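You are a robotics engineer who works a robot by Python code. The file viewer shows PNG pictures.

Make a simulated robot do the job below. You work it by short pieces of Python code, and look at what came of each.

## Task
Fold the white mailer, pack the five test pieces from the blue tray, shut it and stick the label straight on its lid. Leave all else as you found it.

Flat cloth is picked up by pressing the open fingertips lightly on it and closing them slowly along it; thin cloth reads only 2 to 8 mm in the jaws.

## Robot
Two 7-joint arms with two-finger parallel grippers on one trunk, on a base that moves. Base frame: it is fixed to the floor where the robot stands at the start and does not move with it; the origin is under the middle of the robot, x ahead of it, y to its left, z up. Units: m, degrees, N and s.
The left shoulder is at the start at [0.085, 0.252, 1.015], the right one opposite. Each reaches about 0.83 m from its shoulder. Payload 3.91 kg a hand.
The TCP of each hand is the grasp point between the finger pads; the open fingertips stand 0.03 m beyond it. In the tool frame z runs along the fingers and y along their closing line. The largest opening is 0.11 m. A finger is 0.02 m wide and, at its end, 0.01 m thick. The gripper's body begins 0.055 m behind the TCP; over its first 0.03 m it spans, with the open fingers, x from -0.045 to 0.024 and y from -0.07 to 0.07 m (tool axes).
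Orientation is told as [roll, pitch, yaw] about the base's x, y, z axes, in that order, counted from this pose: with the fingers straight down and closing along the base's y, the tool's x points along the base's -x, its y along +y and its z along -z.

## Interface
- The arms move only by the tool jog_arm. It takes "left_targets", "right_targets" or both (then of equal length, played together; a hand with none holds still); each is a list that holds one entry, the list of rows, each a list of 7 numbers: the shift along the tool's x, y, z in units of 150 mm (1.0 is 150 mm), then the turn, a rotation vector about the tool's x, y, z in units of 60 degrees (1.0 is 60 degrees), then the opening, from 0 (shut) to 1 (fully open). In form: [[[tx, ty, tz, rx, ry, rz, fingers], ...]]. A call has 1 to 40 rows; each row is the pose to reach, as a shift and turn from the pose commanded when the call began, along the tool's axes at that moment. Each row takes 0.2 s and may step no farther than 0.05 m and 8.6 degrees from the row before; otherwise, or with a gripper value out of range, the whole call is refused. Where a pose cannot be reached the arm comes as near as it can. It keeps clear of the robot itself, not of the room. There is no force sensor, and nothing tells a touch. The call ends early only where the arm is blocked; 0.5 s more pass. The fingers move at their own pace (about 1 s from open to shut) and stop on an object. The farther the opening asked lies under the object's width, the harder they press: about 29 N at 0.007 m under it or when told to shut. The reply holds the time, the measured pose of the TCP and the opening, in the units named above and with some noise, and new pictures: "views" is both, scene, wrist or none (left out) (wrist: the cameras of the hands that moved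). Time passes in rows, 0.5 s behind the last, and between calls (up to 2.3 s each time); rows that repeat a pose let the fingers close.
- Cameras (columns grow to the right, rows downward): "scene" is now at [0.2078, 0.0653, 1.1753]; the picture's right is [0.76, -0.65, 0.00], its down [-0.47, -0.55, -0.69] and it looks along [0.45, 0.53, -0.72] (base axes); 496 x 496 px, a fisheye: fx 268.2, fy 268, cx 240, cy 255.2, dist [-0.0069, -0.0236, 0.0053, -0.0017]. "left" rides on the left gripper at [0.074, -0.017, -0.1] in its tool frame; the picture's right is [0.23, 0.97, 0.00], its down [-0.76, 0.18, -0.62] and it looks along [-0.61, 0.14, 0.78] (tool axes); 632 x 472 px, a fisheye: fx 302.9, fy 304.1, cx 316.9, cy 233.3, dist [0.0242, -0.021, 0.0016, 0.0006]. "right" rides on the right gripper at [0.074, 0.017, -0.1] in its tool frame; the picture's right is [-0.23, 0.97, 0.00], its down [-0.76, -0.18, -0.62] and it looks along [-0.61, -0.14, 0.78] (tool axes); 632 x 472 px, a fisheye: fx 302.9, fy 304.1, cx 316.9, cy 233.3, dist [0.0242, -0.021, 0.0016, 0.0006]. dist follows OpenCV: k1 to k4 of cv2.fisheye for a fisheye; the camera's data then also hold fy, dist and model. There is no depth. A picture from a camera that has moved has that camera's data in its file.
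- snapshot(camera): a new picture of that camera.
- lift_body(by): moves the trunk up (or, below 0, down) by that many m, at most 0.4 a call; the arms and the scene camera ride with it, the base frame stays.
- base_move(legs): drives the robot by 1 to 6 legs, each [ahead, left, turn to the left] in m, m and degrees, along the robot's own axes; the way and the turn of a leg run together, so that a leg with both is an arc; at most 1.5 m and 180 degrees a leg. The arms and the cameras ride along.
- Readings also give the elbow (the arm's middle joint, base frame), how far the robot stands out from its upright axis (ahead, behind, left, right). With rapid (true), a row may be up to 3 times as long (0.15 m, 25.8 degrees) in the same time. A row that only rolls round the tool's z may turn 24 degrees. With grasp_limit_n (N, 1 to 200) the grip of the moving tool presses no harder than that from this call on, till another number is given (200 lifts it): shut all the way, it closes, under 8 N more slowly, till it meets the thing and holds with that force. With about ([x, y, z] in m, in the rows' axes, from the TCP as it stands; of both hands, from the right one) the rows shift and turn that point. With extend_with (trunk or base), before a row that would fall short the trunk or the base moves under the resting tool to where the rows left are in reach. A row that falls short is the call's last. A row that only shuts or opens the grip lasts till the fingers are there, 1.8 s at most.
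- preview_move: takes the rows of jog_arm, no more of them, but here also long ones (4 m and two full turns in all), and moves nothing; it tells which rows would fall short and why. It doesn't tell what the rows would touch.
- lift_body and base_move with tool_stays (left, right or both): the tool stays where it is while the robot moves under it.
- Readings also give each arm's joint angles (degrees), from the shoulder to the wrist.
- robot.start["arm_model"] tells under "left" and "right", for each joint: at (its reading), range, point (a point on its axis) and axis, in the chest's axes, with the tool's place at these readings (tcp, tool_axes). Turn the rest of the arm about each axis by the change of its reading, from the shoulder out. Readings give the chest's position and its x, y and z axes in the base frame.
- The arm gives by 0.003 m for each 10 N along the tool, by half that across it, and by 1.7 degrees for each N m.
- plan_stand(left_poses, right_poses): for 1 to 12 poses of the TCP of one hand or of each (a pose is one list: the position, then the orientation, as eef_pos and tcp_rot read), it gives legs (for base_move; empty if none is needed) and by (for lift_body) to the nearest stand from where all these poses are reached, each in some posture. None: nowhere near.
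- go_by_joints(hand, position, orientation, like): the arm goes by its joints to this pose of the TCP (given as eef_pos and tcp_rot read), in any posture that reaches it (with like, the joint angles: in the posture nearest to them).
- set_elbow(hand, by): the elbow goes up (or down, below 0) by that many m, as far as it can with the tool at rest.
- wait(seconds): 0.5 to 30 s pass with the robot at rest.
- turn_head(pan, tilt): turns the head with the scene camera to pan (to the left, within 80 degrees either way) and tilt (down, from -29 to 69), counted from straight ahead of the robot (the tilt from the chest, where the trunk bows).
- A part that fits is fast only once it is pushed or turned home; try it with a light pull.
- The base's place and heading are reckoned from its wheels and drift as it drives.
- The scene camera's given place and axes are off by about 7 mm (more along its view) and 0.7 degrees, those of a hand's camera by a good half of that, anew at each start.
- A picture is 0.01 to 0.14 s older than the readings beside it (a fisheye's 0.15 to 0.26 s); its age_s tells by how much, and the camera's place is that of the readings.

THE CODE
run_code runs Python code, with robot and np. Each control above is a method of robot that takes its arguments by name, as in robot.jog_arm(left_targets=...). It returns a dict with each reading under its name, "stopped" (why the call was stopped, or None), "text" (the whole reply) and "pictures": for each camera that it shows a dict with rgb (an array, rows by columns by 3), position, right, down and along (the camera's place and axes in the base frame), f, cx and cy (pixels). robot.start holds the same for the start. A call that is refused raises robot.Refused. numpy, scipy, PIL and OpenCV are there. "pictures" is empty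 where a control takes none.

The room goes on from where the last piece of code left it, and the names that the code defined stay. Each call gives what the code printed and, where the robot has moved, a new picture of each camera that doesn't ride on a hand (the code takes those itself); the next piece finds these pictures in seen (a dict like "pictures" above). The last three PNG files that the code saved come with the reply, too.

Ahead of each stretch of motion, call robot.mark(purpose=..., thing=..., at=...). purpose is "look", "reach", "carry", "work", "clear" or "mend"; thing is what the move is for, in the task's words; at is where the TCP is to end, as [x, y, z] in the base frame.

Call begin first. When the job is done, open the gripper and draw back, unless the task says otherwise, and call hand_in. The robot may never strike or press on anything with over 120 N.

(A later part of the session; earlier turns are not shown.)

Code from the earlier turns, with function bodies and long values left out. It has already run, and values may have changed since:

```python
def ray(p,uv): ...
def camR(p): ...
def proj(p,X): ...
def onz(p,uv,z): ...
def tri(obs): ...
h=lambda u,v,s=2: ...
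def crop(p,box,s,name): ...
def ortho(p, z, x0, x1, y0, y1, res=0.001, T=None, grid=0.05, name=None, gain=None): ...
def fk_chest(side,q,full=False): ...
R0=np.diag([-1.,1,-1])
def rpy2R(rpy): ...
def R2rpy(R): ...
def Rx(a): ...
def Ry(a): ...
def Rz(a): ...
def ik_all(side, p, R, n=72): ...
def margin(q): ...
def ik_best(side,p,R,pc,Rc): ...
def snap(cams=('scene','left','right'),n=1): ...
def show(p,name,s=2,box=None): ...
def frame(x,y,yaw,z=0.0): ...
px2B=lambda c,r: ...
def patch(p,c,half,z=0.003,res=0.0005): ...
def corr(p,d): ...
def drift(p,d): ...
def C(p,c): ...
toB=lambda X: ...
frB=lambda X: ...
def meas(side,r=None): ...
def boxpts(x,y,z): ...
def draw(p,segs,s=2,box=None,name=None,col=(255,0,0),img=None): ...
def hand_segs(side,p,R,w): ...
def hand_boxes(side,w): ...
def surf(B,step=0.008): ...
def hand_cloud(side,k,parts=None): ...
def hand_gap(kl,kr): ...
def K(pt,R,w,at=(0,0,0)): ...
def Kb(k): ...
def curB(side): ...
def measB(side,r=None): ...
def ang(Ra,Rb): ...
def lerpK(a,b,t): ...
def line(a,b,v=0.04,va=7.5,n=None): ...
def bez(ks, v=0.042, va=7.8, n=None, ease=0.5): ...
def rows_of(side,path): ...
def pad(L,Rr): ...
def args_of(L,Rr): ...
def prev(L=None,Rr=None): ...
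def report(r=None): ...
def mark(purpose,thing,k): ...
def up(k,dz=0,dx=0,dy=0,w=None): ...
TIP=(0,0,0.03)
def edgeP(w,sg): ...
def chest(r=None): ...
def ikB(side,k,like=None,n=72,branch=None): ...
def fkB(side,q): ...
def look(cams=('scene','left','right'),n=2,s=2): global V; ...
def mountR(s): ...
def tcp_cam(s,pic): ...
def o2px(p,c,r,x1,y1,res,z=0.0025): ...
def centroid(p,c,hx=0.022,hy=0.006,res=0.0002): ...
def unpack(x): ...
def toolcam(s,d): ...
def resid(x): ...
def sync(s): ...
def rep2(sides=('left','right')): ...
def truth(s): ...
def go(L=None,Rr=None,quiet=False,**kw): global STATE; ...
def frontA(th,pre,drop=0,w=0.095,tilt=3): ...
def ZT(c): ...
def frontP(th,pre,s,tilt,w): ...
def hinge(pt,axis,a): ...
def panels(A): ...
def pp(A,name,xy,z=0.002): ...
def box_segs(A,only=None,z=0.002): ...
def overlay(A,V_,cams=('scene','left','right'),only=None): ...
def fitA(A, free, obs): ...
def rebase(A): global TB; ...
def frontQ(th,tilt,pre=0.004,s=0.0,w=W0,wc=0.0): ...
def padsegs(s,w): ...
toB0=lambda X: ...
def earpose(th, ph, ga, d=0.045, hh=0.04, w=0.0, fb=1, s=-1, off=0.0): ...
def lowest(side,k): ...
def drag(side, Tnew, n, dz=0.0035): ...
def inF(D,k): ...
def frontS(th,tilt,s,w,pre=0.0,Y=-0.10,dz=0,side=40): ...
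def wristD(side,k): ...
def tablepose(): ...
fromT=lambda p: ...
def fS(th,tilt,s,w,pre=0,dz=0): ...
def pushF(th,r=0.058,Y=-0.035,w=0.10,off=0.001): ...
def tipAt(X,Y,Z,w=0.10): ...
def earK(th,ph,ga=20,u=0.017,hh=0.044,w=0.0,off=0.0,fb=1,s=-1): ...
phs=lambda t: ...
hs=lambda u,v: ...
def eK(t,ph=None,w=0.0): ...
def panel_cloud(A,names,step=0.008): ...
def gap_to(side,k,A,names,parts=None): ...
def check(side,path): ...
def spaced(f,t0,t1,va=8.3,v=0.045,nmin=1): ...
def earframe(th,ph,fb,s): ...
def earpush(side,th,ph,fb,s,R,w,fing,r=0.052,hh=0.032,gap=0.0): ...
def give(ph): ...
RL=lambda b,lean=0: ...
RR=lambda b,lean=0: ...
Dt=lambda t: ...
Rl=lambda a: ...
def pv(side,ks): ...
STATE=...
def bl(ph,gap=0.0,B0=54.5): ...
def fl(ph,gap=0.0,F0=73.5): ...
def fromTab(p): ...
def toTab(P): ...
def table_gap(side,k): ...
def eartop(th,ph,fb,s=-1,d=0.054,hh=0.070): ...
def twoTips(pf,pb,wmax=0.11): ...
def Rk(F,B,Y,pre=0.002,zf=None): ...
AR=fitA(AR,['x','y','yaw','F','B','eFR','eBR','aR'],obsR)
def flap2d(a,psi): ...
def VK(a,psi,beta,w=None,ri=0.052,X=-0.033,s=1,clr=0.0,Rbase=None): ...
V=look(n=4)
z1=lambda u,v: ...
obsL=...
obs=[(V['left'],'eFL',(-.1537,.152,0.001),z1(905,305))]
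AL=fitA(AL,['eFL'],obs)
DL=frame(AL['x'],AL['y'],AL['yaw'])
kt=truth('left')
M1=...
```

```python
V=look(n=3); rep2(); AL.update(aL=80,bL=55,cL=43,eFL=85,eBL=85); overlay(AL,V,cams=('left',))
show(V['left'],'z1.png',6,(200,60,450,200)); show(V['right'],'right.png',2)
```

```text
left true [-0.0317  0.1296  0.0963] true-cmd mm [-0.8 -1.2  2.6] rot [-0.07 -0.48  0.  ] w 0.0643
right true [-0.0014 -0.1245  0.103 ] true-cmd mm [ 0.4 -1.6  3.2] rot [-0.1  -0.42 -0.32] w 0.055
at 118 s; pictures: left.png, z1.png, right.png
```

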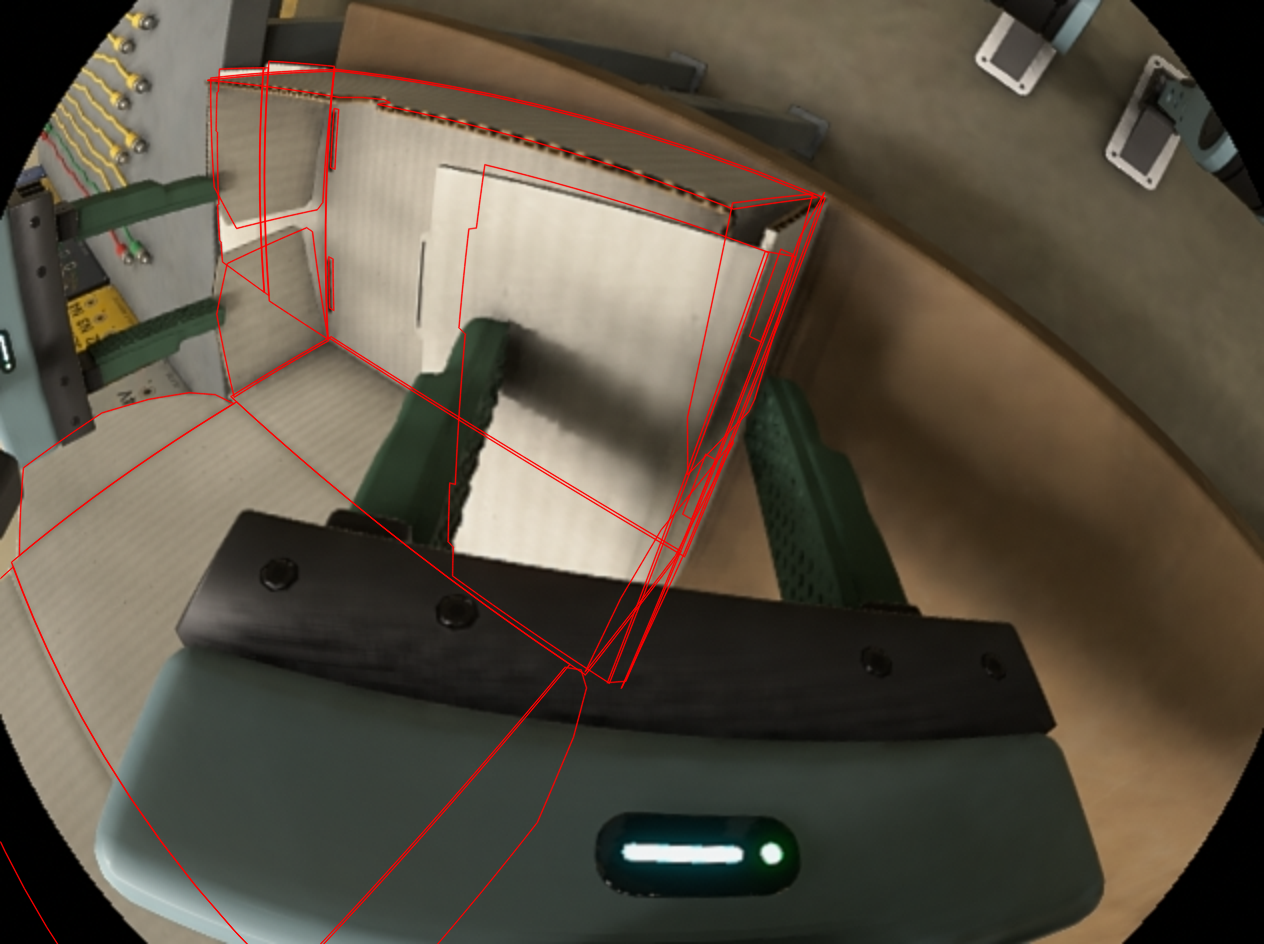

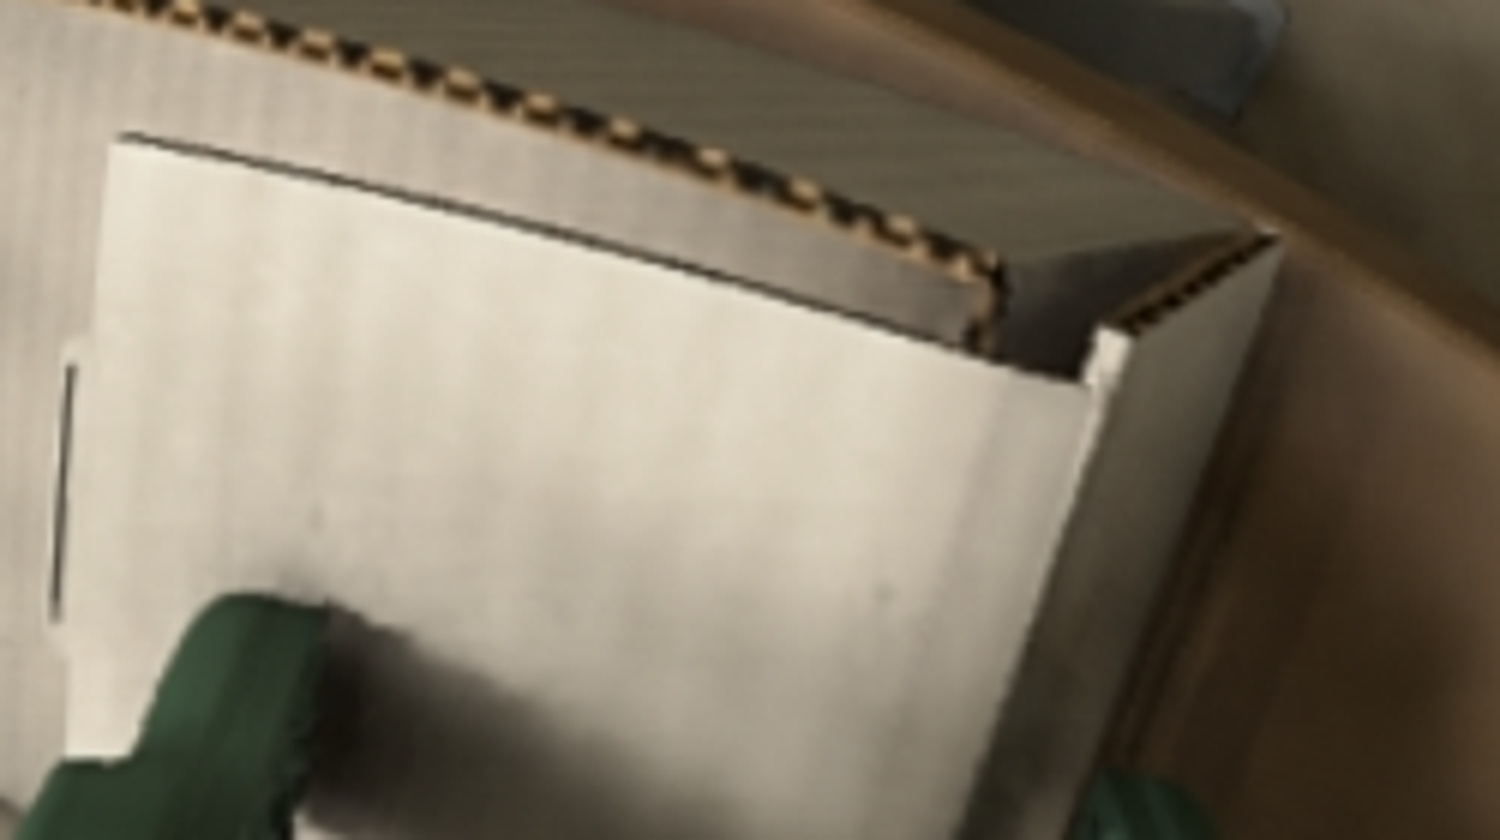

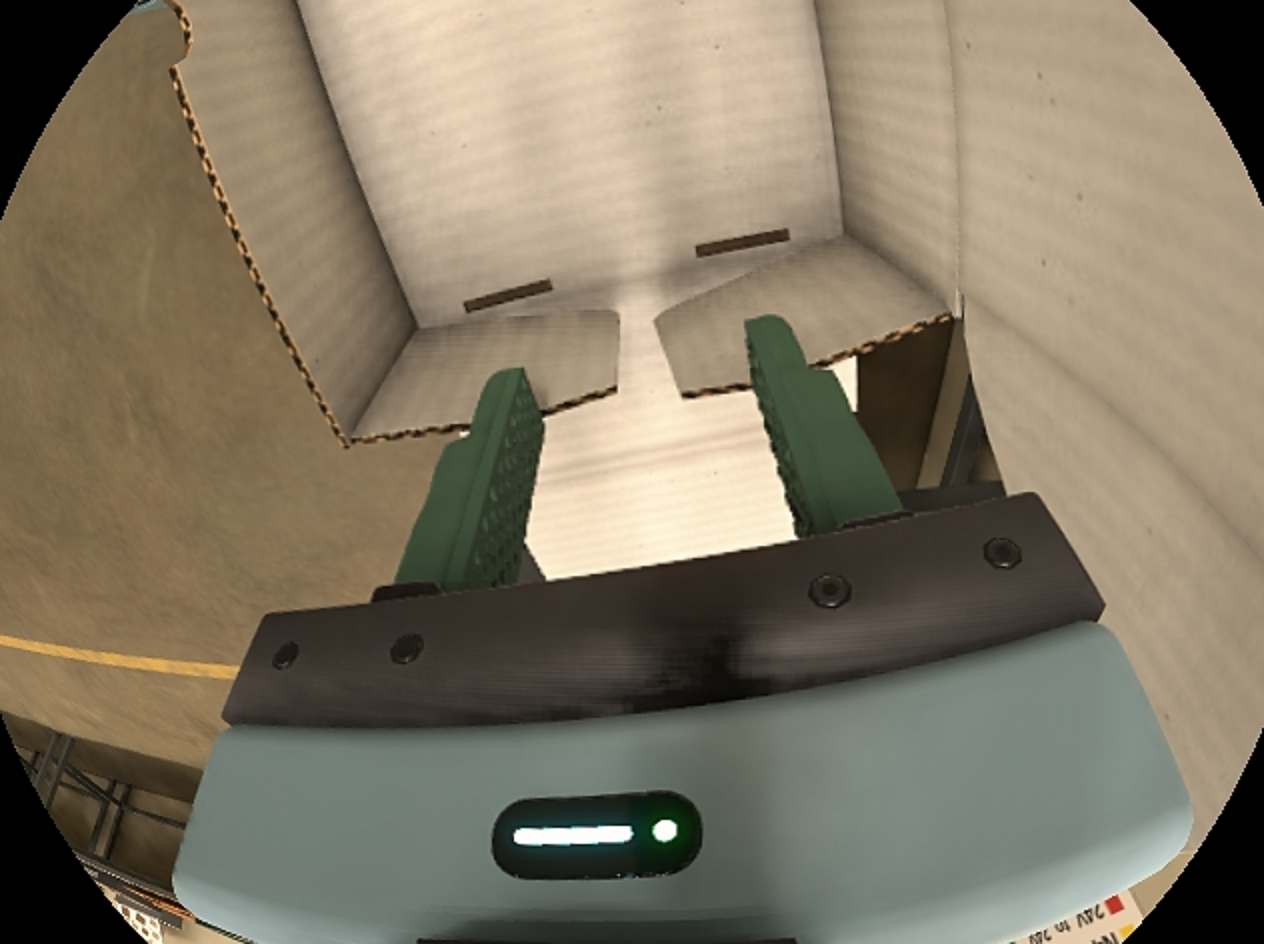

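```python
obsL=[(V['left'],'aL',(-.083,.128,0.0),z1(1284,236)),(V['left'],'aL',(-.083,.2045,0.0),z1(1134,338)),(V['left'],'cL',(-.0757,.284,0.0),z1(118,138)),(V['left'],'F',(-.1567,.1253,0.001),z1(992,274)),(V['left'],'F',(-.1567,-.1253,0.001),h(207,80)),
      (V['left'],'cL',(-.0785,.2115,0.0),z1(984,357)),
      (V['left'],'base',(-.060,-.1222),h(332,110)),(V['left'],'base',(-.0267,-.1222),h(331,168)),(V['left'],'base',(.0267,-.1222),h(329,257)),(V['left'],'base',(.060,-.1222),h(331,310)),(V['left'],'B',(.157,-.1253,0.001),h(230,402))]
AL=fitA(AL,['x','y','yaw','aL','bL','cL','F','B'],obsL); overlay(AL,V,cams=('left',))
DL=frame(AL['x'],AL['y'],AL['yaw']); kt=inF(np.linalg.inv(DL),truth('left'))
print('pad edges',kt[0]+kt[1]@[0,-kt[2]/2,0.03],kt[0]+kt[1]@[0,kt[2]/2,0.03]); print(flap2d(AL['aL'],AL['aL']+AL['bL']+AL['cL'])[:3])
show(V['scene'],'z3.png',8,(270,330,420,460))
```

```text
{'x': 0.0015, 'y': -0.0002, 'yaw': -0.7322, 'aL': 84.7254, 'bL': 81.5614, 'cL': 4.9682, 'F': 88.5171, 'B': 80.5731} res [-0.2 -0.9 -1.3  0.1 -0.1 -0.6 -0.2 -0.1 -0.2  0.1  1.1  0.9  1.7 -0.3  0.3  0.3  0.4  0.5 -0.2 -0.4  0.8 -0.3]
pad edges [-0.0347  0.0863  0.0872] [-0.0345  0.1414  0.054 ]
(array([0.128, 0.001]), array([0.135 , 0.0772]), array([0.1307, 0.0827]))
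at 118 s; pictures: left.png, z3.png
```

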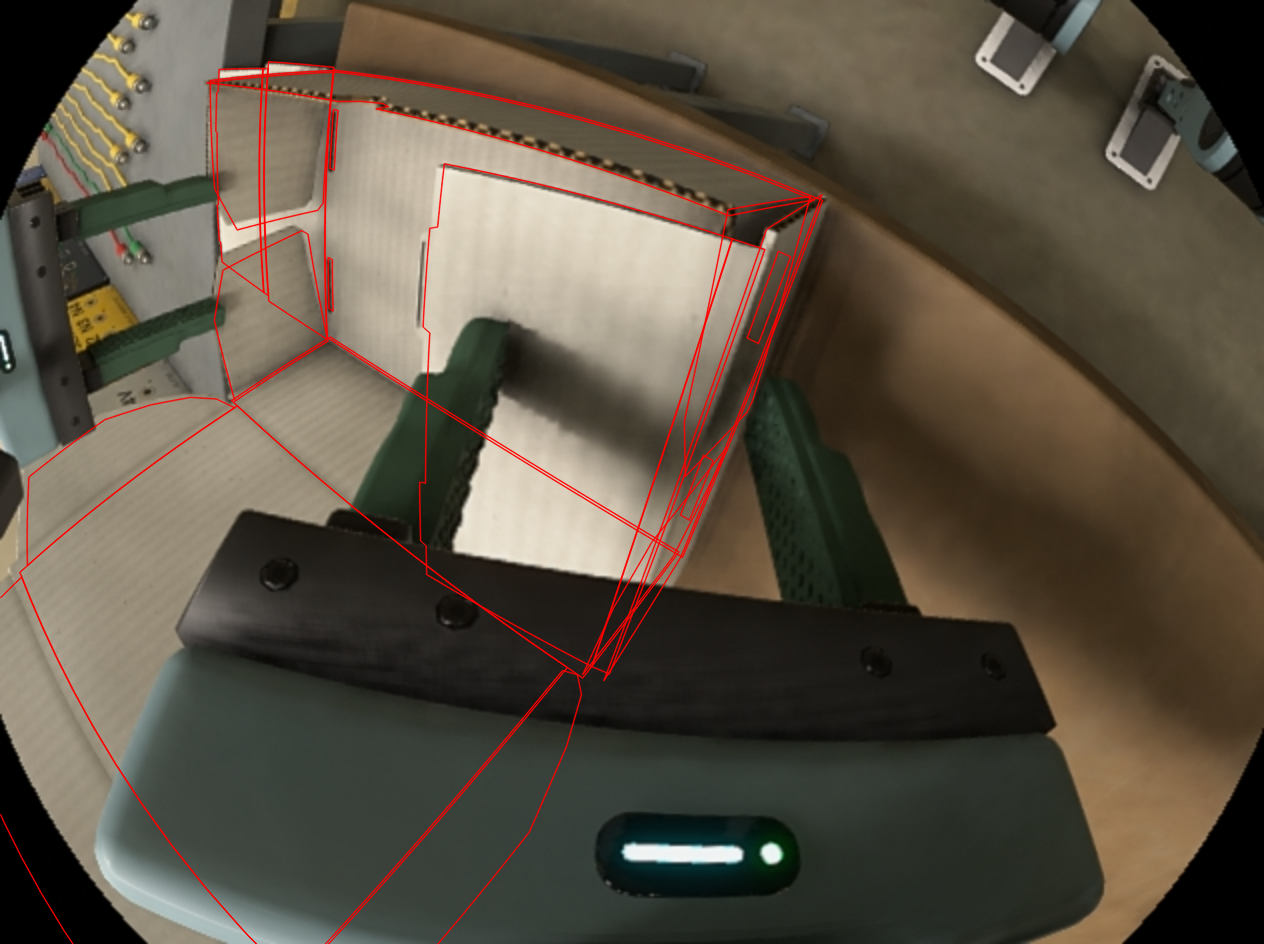

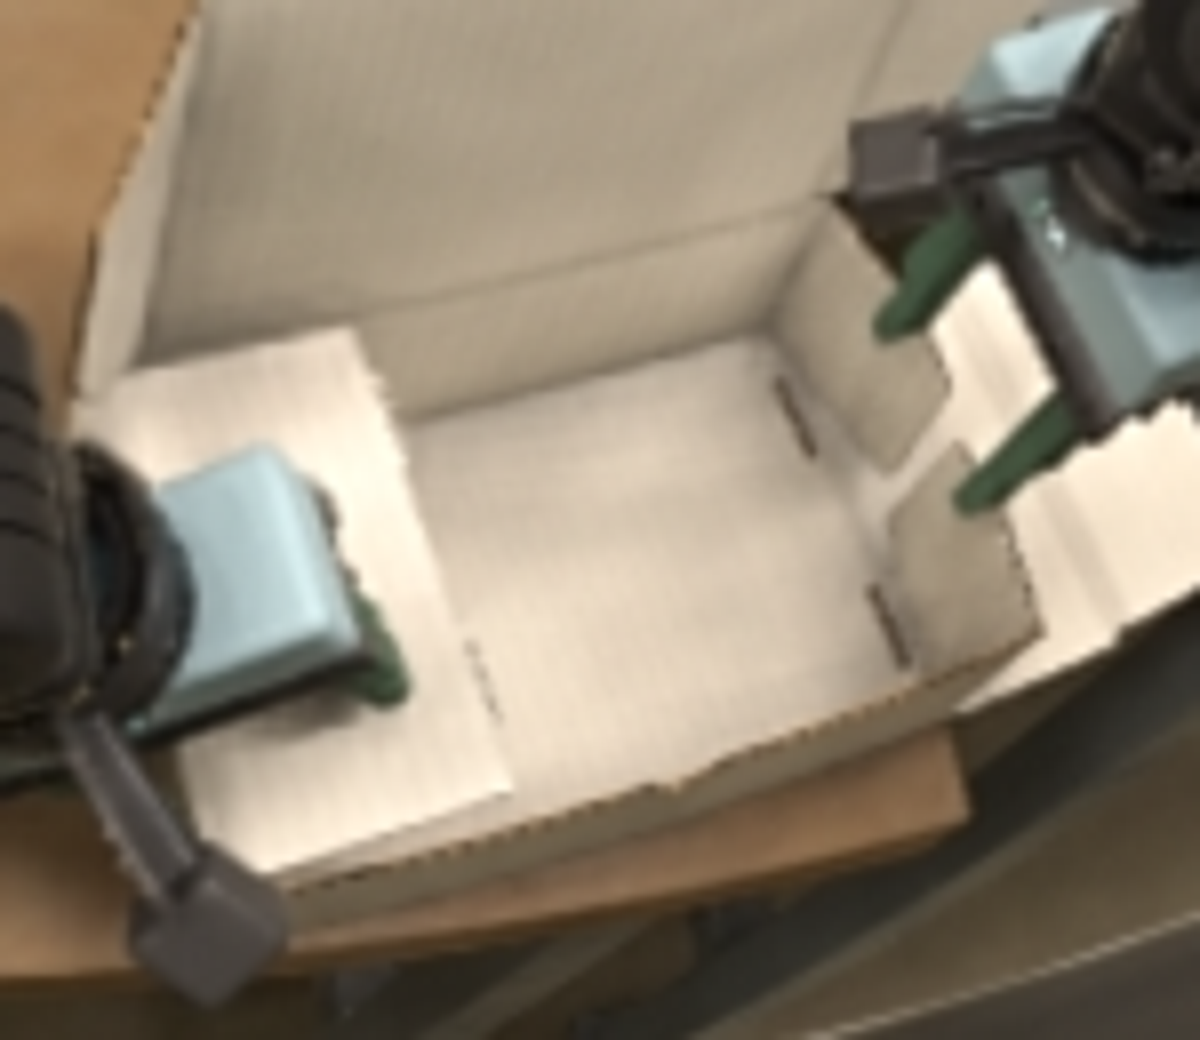

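```python
obsR=[(V['right'],'base',(-.060,-.1222),h(465,307)),(V['right'],'base',(-.0267,-.1222),h(551,285)),(V['right'],'base',(.0267,-.1222),h(696,251)),(V['right'],'base',(.060,-.1222),h(789,235)),
      (V['right'],'F',(-.1567,-.1253,0.001),h(346,443)),(V['right'],'F',(-.1567,-.0105,0.001),h(173,68)),(V['right'],'B',(.1555,-.1253,0.001),h(955,317)),
      (V['right'],'eFR',(-.139,-.2032,0.001),h(617,390)),(V['right'],'eFR',(-.086,-.2032,0.001),h(620,316)),
      (V['right'],'eBR',(.139,-.2032,0.001),h(682,396)),(V['right'],'eBR',(.086,-.2032,0.001),h(655,322))]
AR=fitA(AR,['x','y','yaw','F','B','eFR','eBR'],obsR); overlay(AR,V,cams=('right',))
D_=frame(AR['x'],AR['y'],AR['yaw']); kt=truth('right')
for nm,th,ph,fb,sg in(('front',AR['F'],AR['eFR'],-1,-1),('back',AR['B'],AR['eBR'],1,1)):
    P=D_[:3,:3]@eartop(th,ph,fb)+D_[:3,3]; print(nm,np.round(P,4),'in tool',np.round(kt[1].T@(P-kt[0])-[0,sg*(kt[2]/2+0.005),0.03],4))
```

```text
{'x': -0.0013, 'y': 0.0011, 'yaw': -0.3243, 'F': 88.4494, 'B': 85.3358, 'eFR': 81.3495, 'eBR': 78.4563} res [ 0.2  0.8  0.1  0.2  0.9  0.5  0.1 -0.  -0.3  2.5 -1.7 -2.4  1.1 -1.   1.1  0.7  0.5 -1.  -1.4  1.1 -1.2  0.1]
front [-0.0321 -0.1322  0.0724] in tool [-0.0077  0.0008 -0.0005]
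back [ 0.0324 -0.1352  0.0751] in tool [-0.0107  0.0003 -0.0009]
at 118 s; pictures: right.png
```

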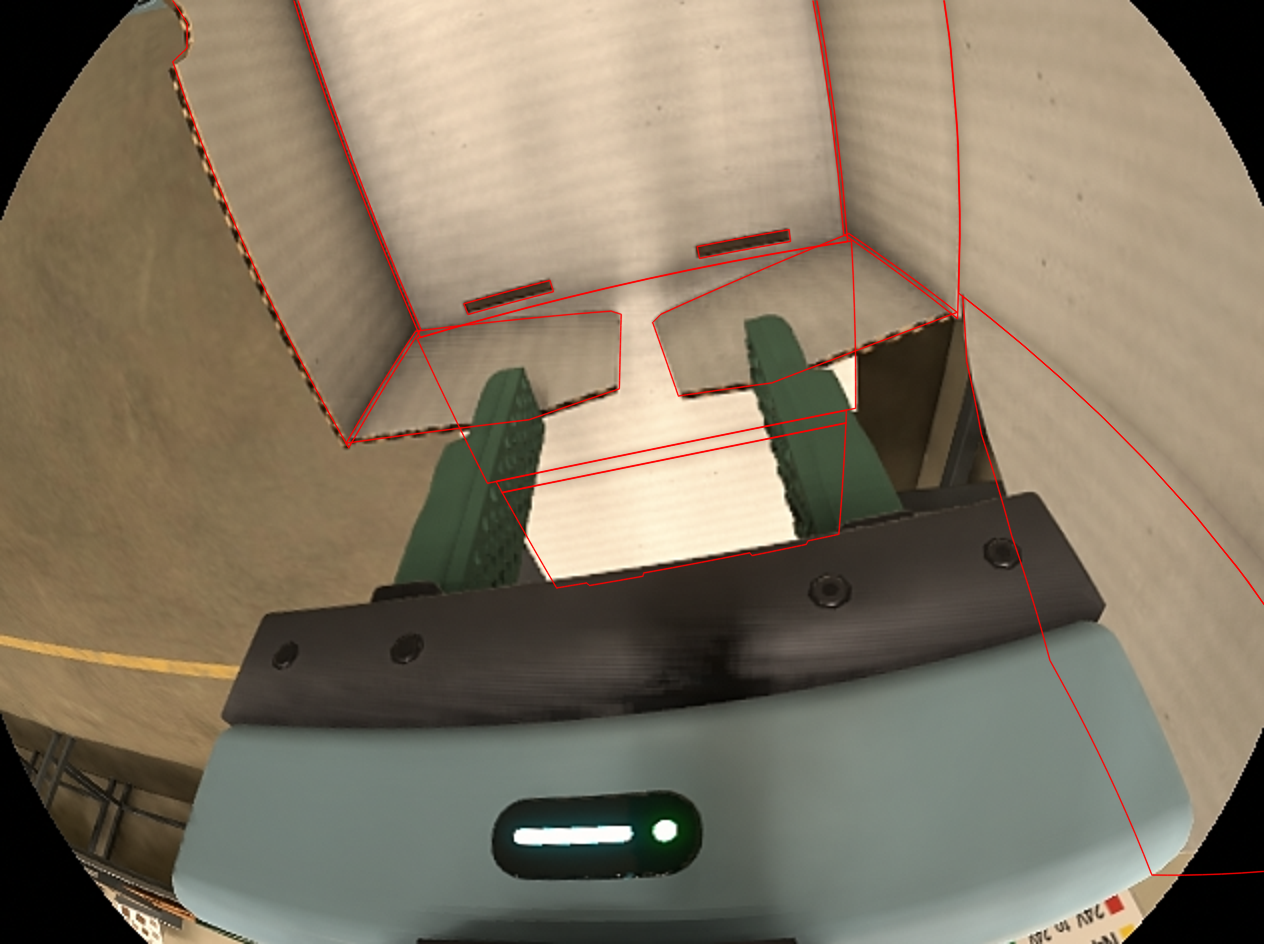

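```python
def VK2(a,b,psi,beta,ri,X=-0.0347,s=1,clr=0.0,w=None,Rbase=None):
    u=lambda t:np.array([np.cos(np.radians(t)),np.sin(np.radians(t))])
    Pa=np.array([0.128,0.001]); Pb=Pa+0.0765*u(a); Pc=Pb+0.007*u(a+b); na=u(a-90); ni=u(psi-90); be=np.radians(beta)
    ey=np.array([np.cos(be),-np.sin(be)]); Pi=Pc+ri*u(psi)+0.001*ni; pad=Pi if ey@ni<=0 else Pi+ey*0.008
    if w is None: w=max((0.001+clr-(pad-Pa)@na)/(ey@na),(Pb+0.001*na-pad)@ey+clr)
    c=pad+ey*w/2
    return K((X,s*c[0],c[1]),Rx(-s*beta)@(R0 if Rbase is None else Rbase),w,TIP)
off=np.array([0.0008,0.0012,-0.0008])
oL=lambda k:up(inF(DL,k),off[2],off[0],off[1])
C3=[oL(VK2(84,78,189,27,0.042,clr=0.004)),oL(VK2(84,80,206,22,0.042,clr=0.003))]
print(curB('left')[0],[ (np.round(k[0],4),round(k[2],4)) for k in C3])
R3=[Rk(89,87.5,-0.130,0.003),Rk(89,88,-0.1325,0.003)]
mark('work','white mailer: left side wall',oL(VK2(90,90,270,0,0.052)))
r=go(C3,R3)
V=look(n=2); AL.update(aL=84,bL=80,cL=42,B=85); overlay(AL,V,cams=('left',)); show(V['left'],'z1.png',6,(200,60,450,200))
```

```text
[-0.0309  0.1307  0.0937] [(array([-0.0308,  0.1279,  0.0868]), np.float64(0.0564)), (array([-0.0308,  0.1265,  0.0793]), np.float64(0.0489))]
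t 119.1 q L [62.9, 5.2, -79.9, 102.5, 46.6, -80.3, 97.3] R [53.1, 66.3, -52.7, 112.6, -111.9, 85.7, -58.6]
left true [-0.0322  0.1256  0.0817] true-cmd mm [-1.4 -0.9  2.4] rot [-0.18 -0.42  0.08] w 0.0493
right true [-0.0017 -0.1308  0.1016] true-cmd mm [ 0.2 -1.4  2.2] rot [ 0.07 -0.3  -0.41] w 0.0532
at 119 s; pictures: scene, right.png, left.png, z1.png
```

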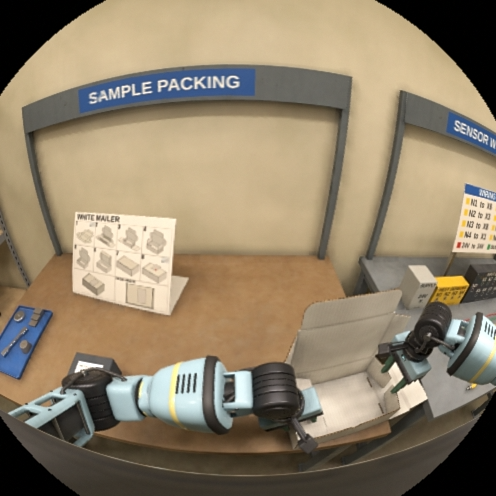

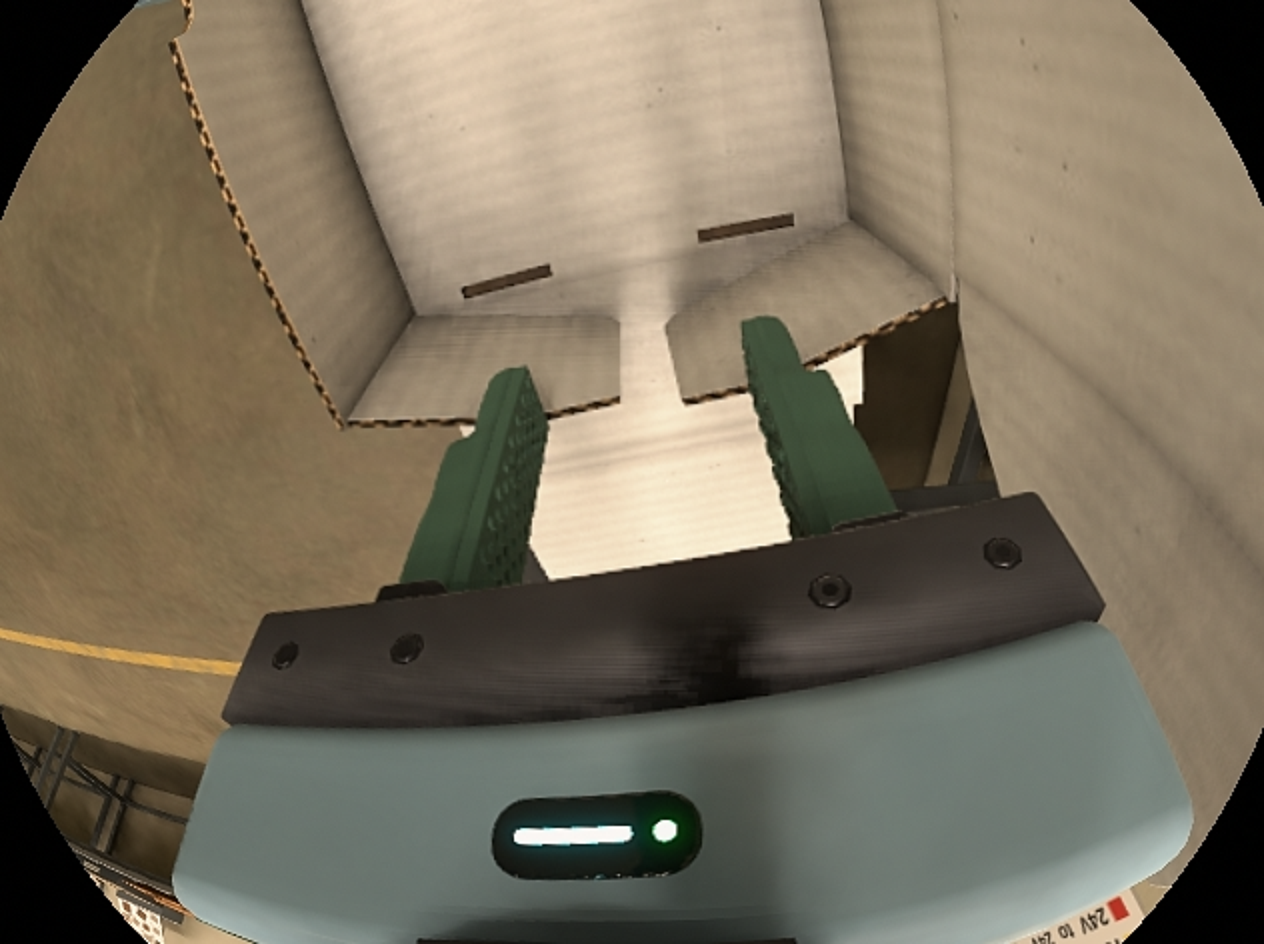

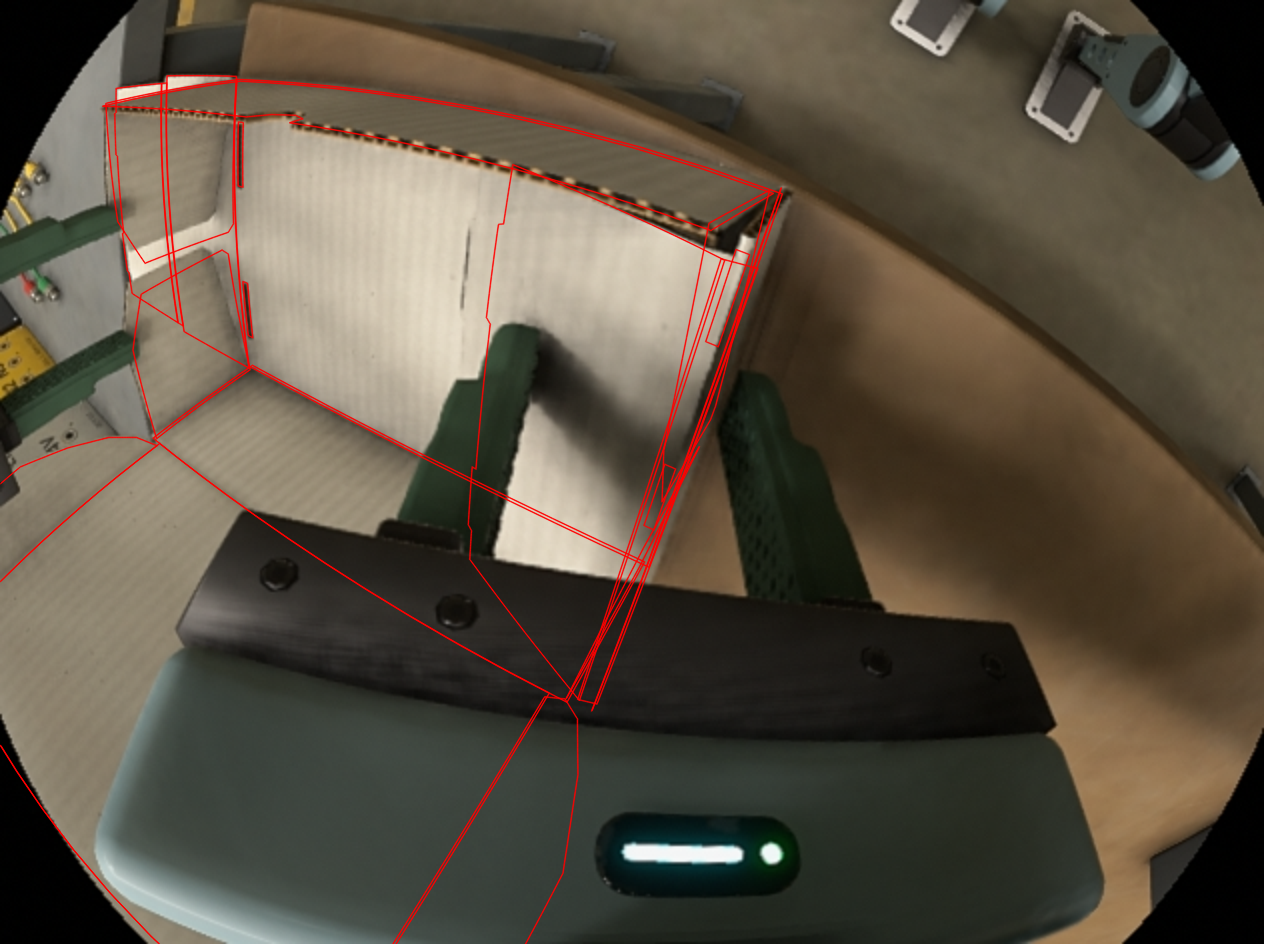

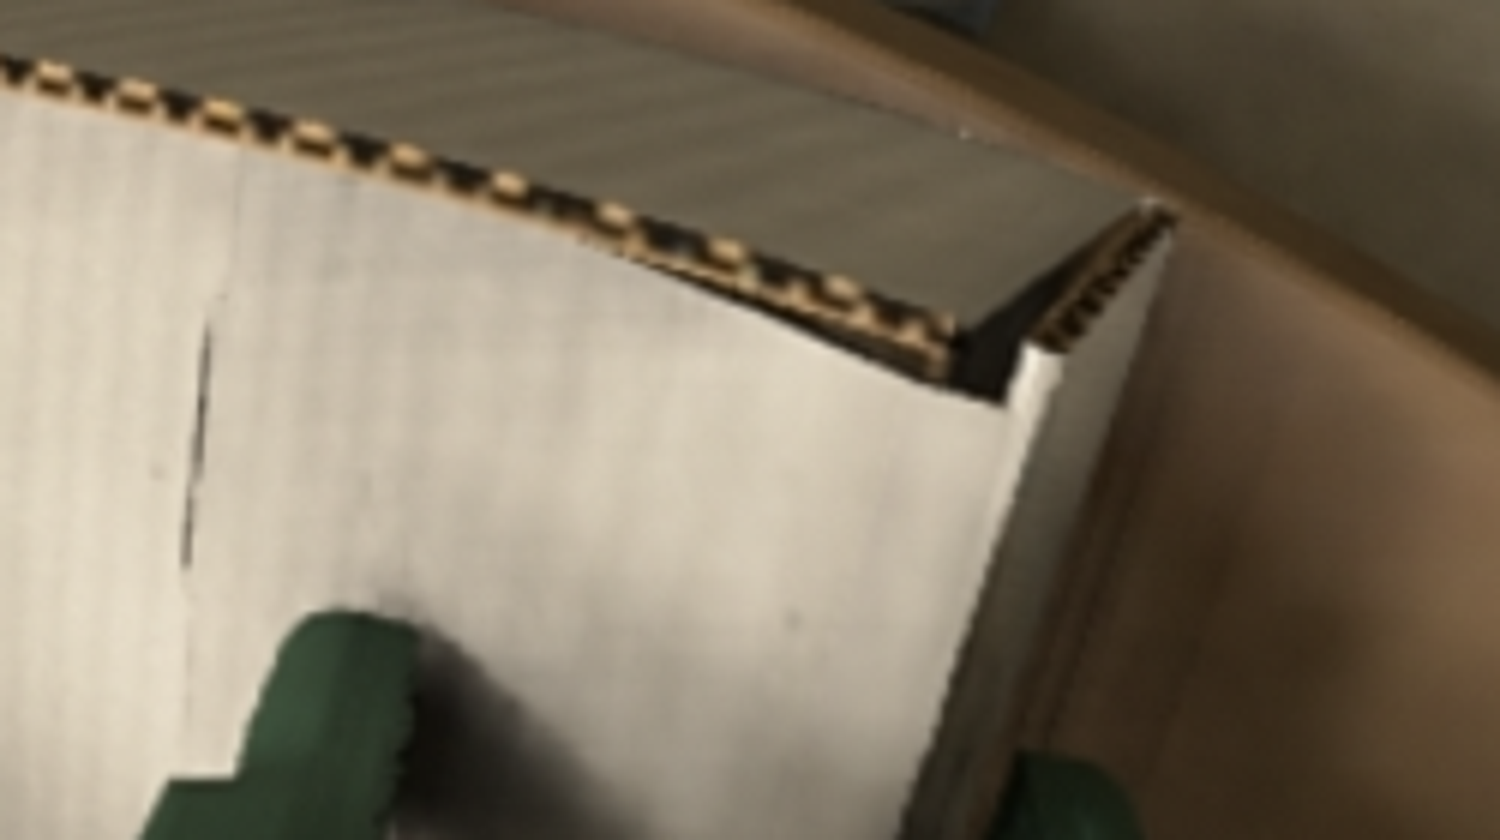

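```python
off=np.array([0.0012,0.0009,-0.0008])
C4=[oL(VK2(85,83,224,15,0.043,clr=0.002)),oL(VK2(87,86,242,9,0.046,clr=0.001)),oL(VK2(88.5,89,257,4,0.05,clr=0.0005)),oL(VK2(90,90,270,0,0.054))]
C4.append(C4[-1])
print([(np.round(k[0],4),round(k[2],4)) for k in C4],check('left',C4))
r=go(C4,None); print(r['text'][:200])
V=look(n=2); AL.update(aL=90,bL=90,cL=90,B=86); overlay(AL,V,cams=('left',)); show(V['scene'],'z3.png',8,(270,330,420,460))
```

```text
[(array([-0.0305,  0.1242,  0.0726]), np.float64(0.0395)), (array([-0.0305,  0.123 ,  0.0646]), np.float64(0.0295)), (array([-0.0305,  0.1237,  0.0577]), np.float64(0.0195)), (array([-0.0304,  0.1257,  0.0527]), np.float64(0.009)), (array([-0.0304,  0.1257,  0.0527]), np.float64(0.009))] []
t 120.2 q L [68.0, -6.2, -83.8, 87.2, 52.6, -95.6, 97.7] R [53.0, 66.0, -52.9, 112.2, -112.0, 85.7, -58.7]
left true [-0.0327  0.1226  0.0686] true-cmd mm [-2.2 -3.1 15.9] rot [-1.47 -0.25  0.24] w 0.0209
right true [-0.0018 -0.1306  0.1015] true-cmd mm [ 0.2 -1.2  2.1] rot [ 0.09 -0.28 -0.46] w 0.0527
t: 120.2
left_eef_pos: [0.4666, 0.2147, 0.8678]
left_tcp_rot: [-1.5, -0.3, 28.7]
left_width: 0.0209
left_joint angles: [68.0, -6.2, -83.8, 87.2, 52.6, -95.6, 97.7]
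left_elbow: [0.3319, 0.4984, 1.0377]
at 120 s; pictures: scene, right.png, left.png, z3.png
```

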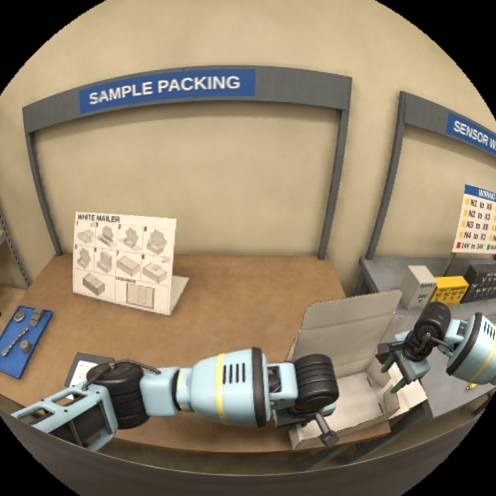

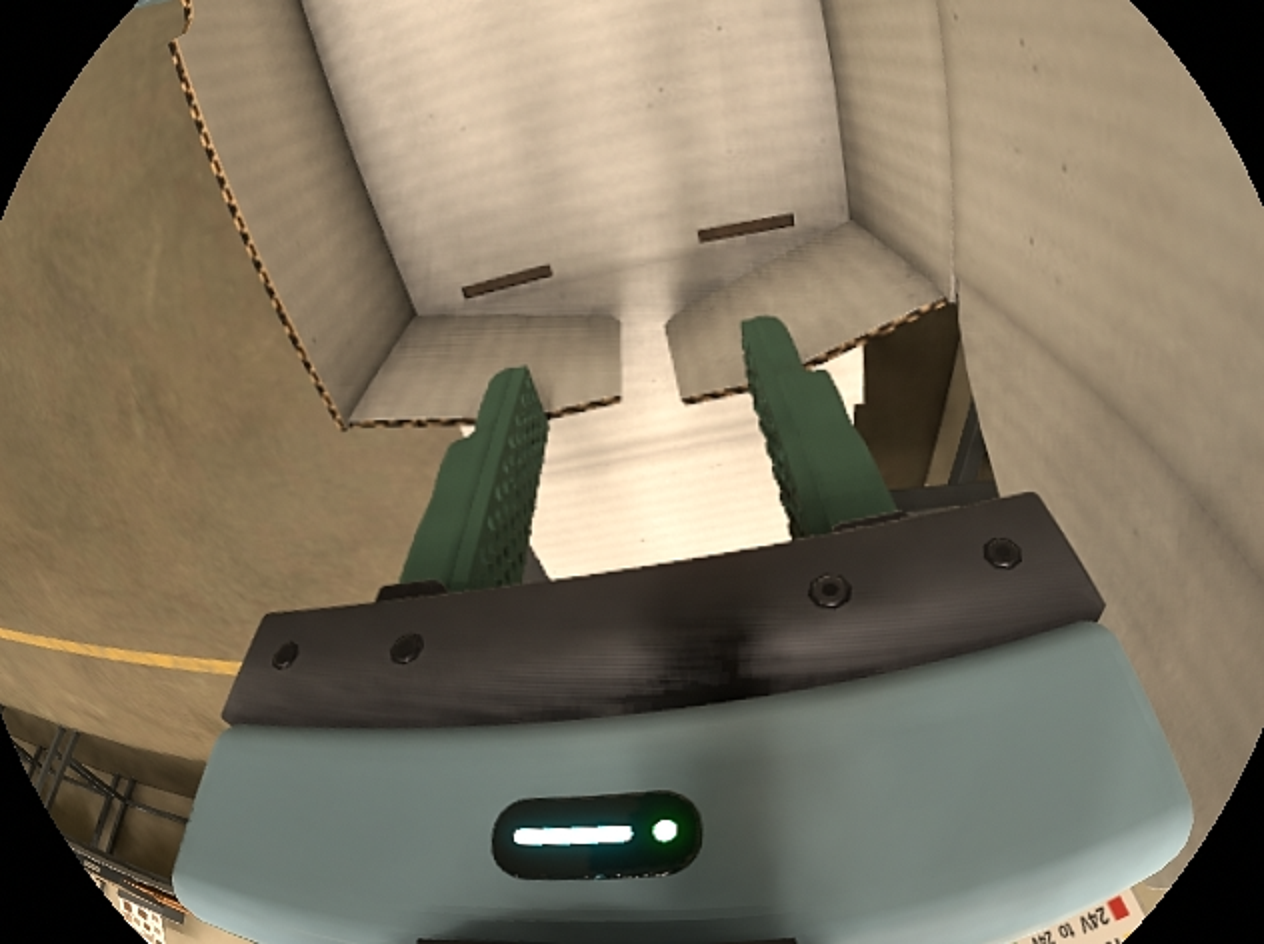

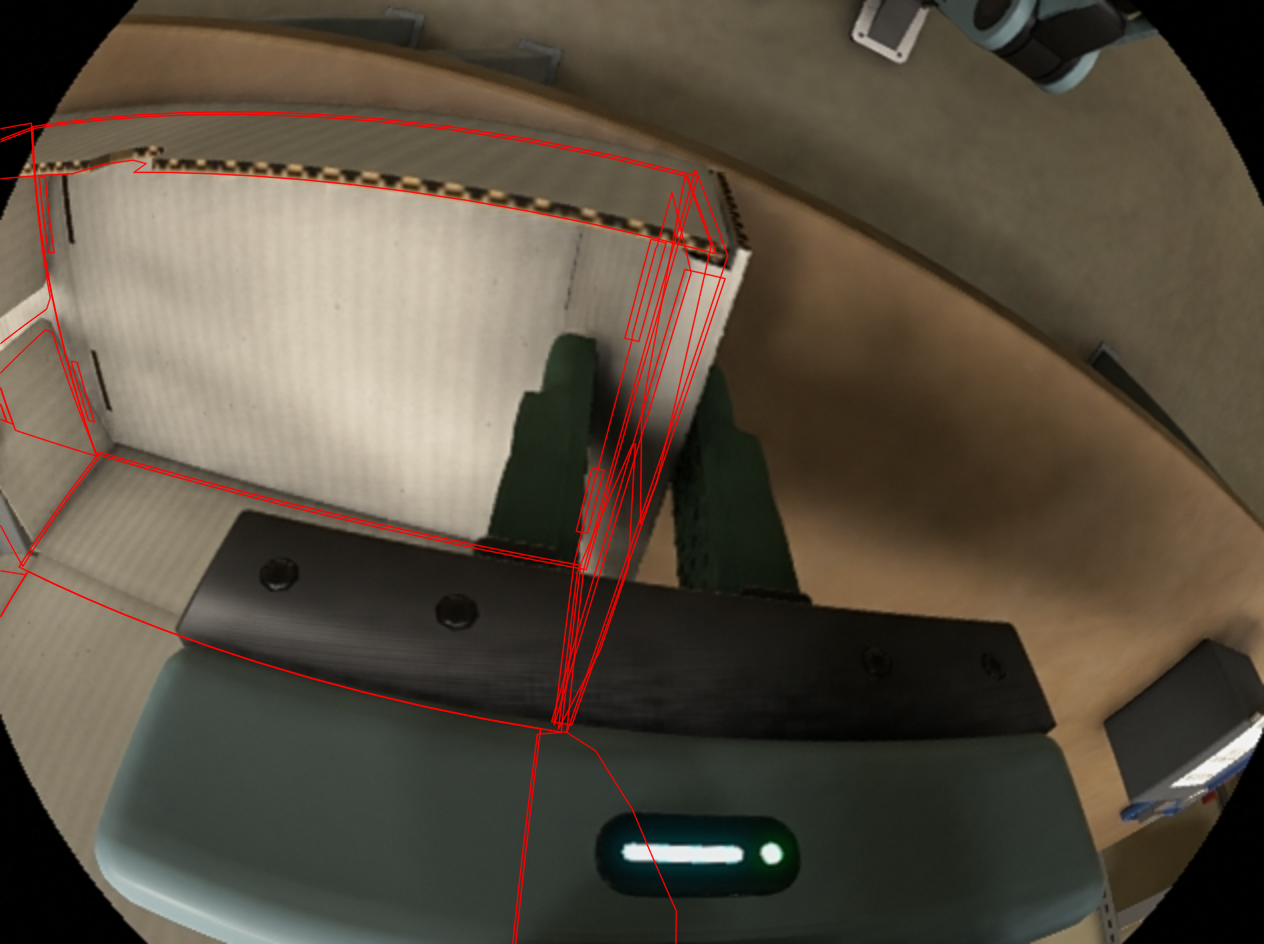

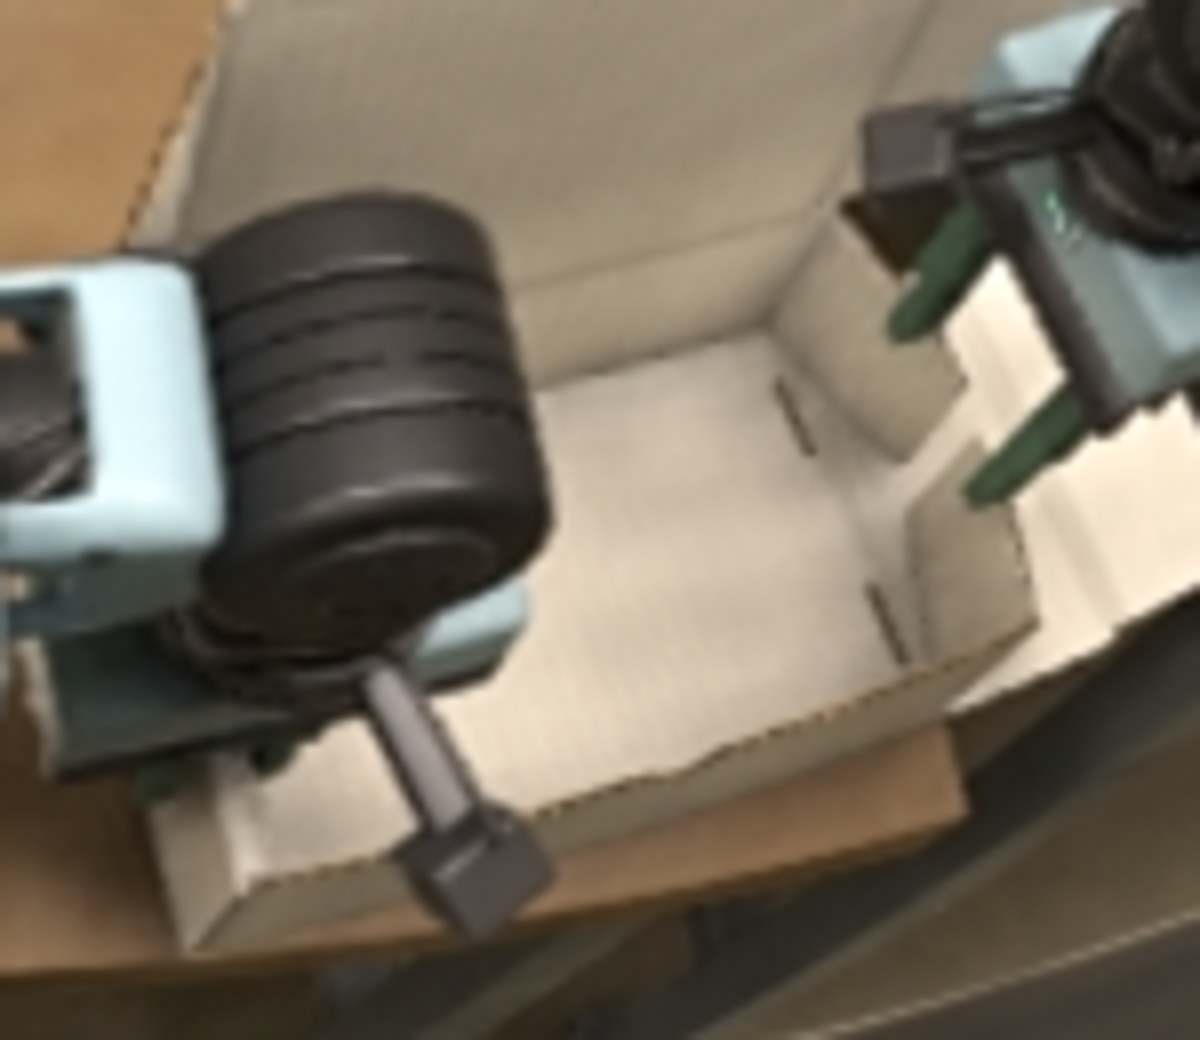

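```python
kc=curB('left')
U=[up(kc,0.010),up(kc,0.0165),up(kc,0.0165)]
r=go(U,None); print(r['text'][:120])
V=look(n=2); overlay(AL,V,cams=('left',)); show(V['left'],'z1.png',5,(230,60,450,250))
```

```text
t 121.3 q L [68.2, -6.1, -83.5, 88.0, 52.8, -96.8, 98.1] R [53.1, 66.2, -52.8, 112.4, -111.8, 85.8, -58.7]
left true [-0.0328  0.1246  0.0706] true-cmd mm [-2.4 -1.   1.4] rot [-0.96 -0.23  0.2 ] w 0.0198
right true [-0.0008 -0.1312  0.1003] true-cmd mm [ 1.2 -1.8  0.9] rot [ 0.11 -0.25 -0.39] w 0.0533
t: 121.3
left_eef_pos: [0.464, 0.2178, 0.872]
left_tcp_rot: [-0.9, -0.2, 28.9]
left_width: 0.0198
left_joint angles: [68
at 121 s; pictures: scene, right.png, left.png, z1.png
```

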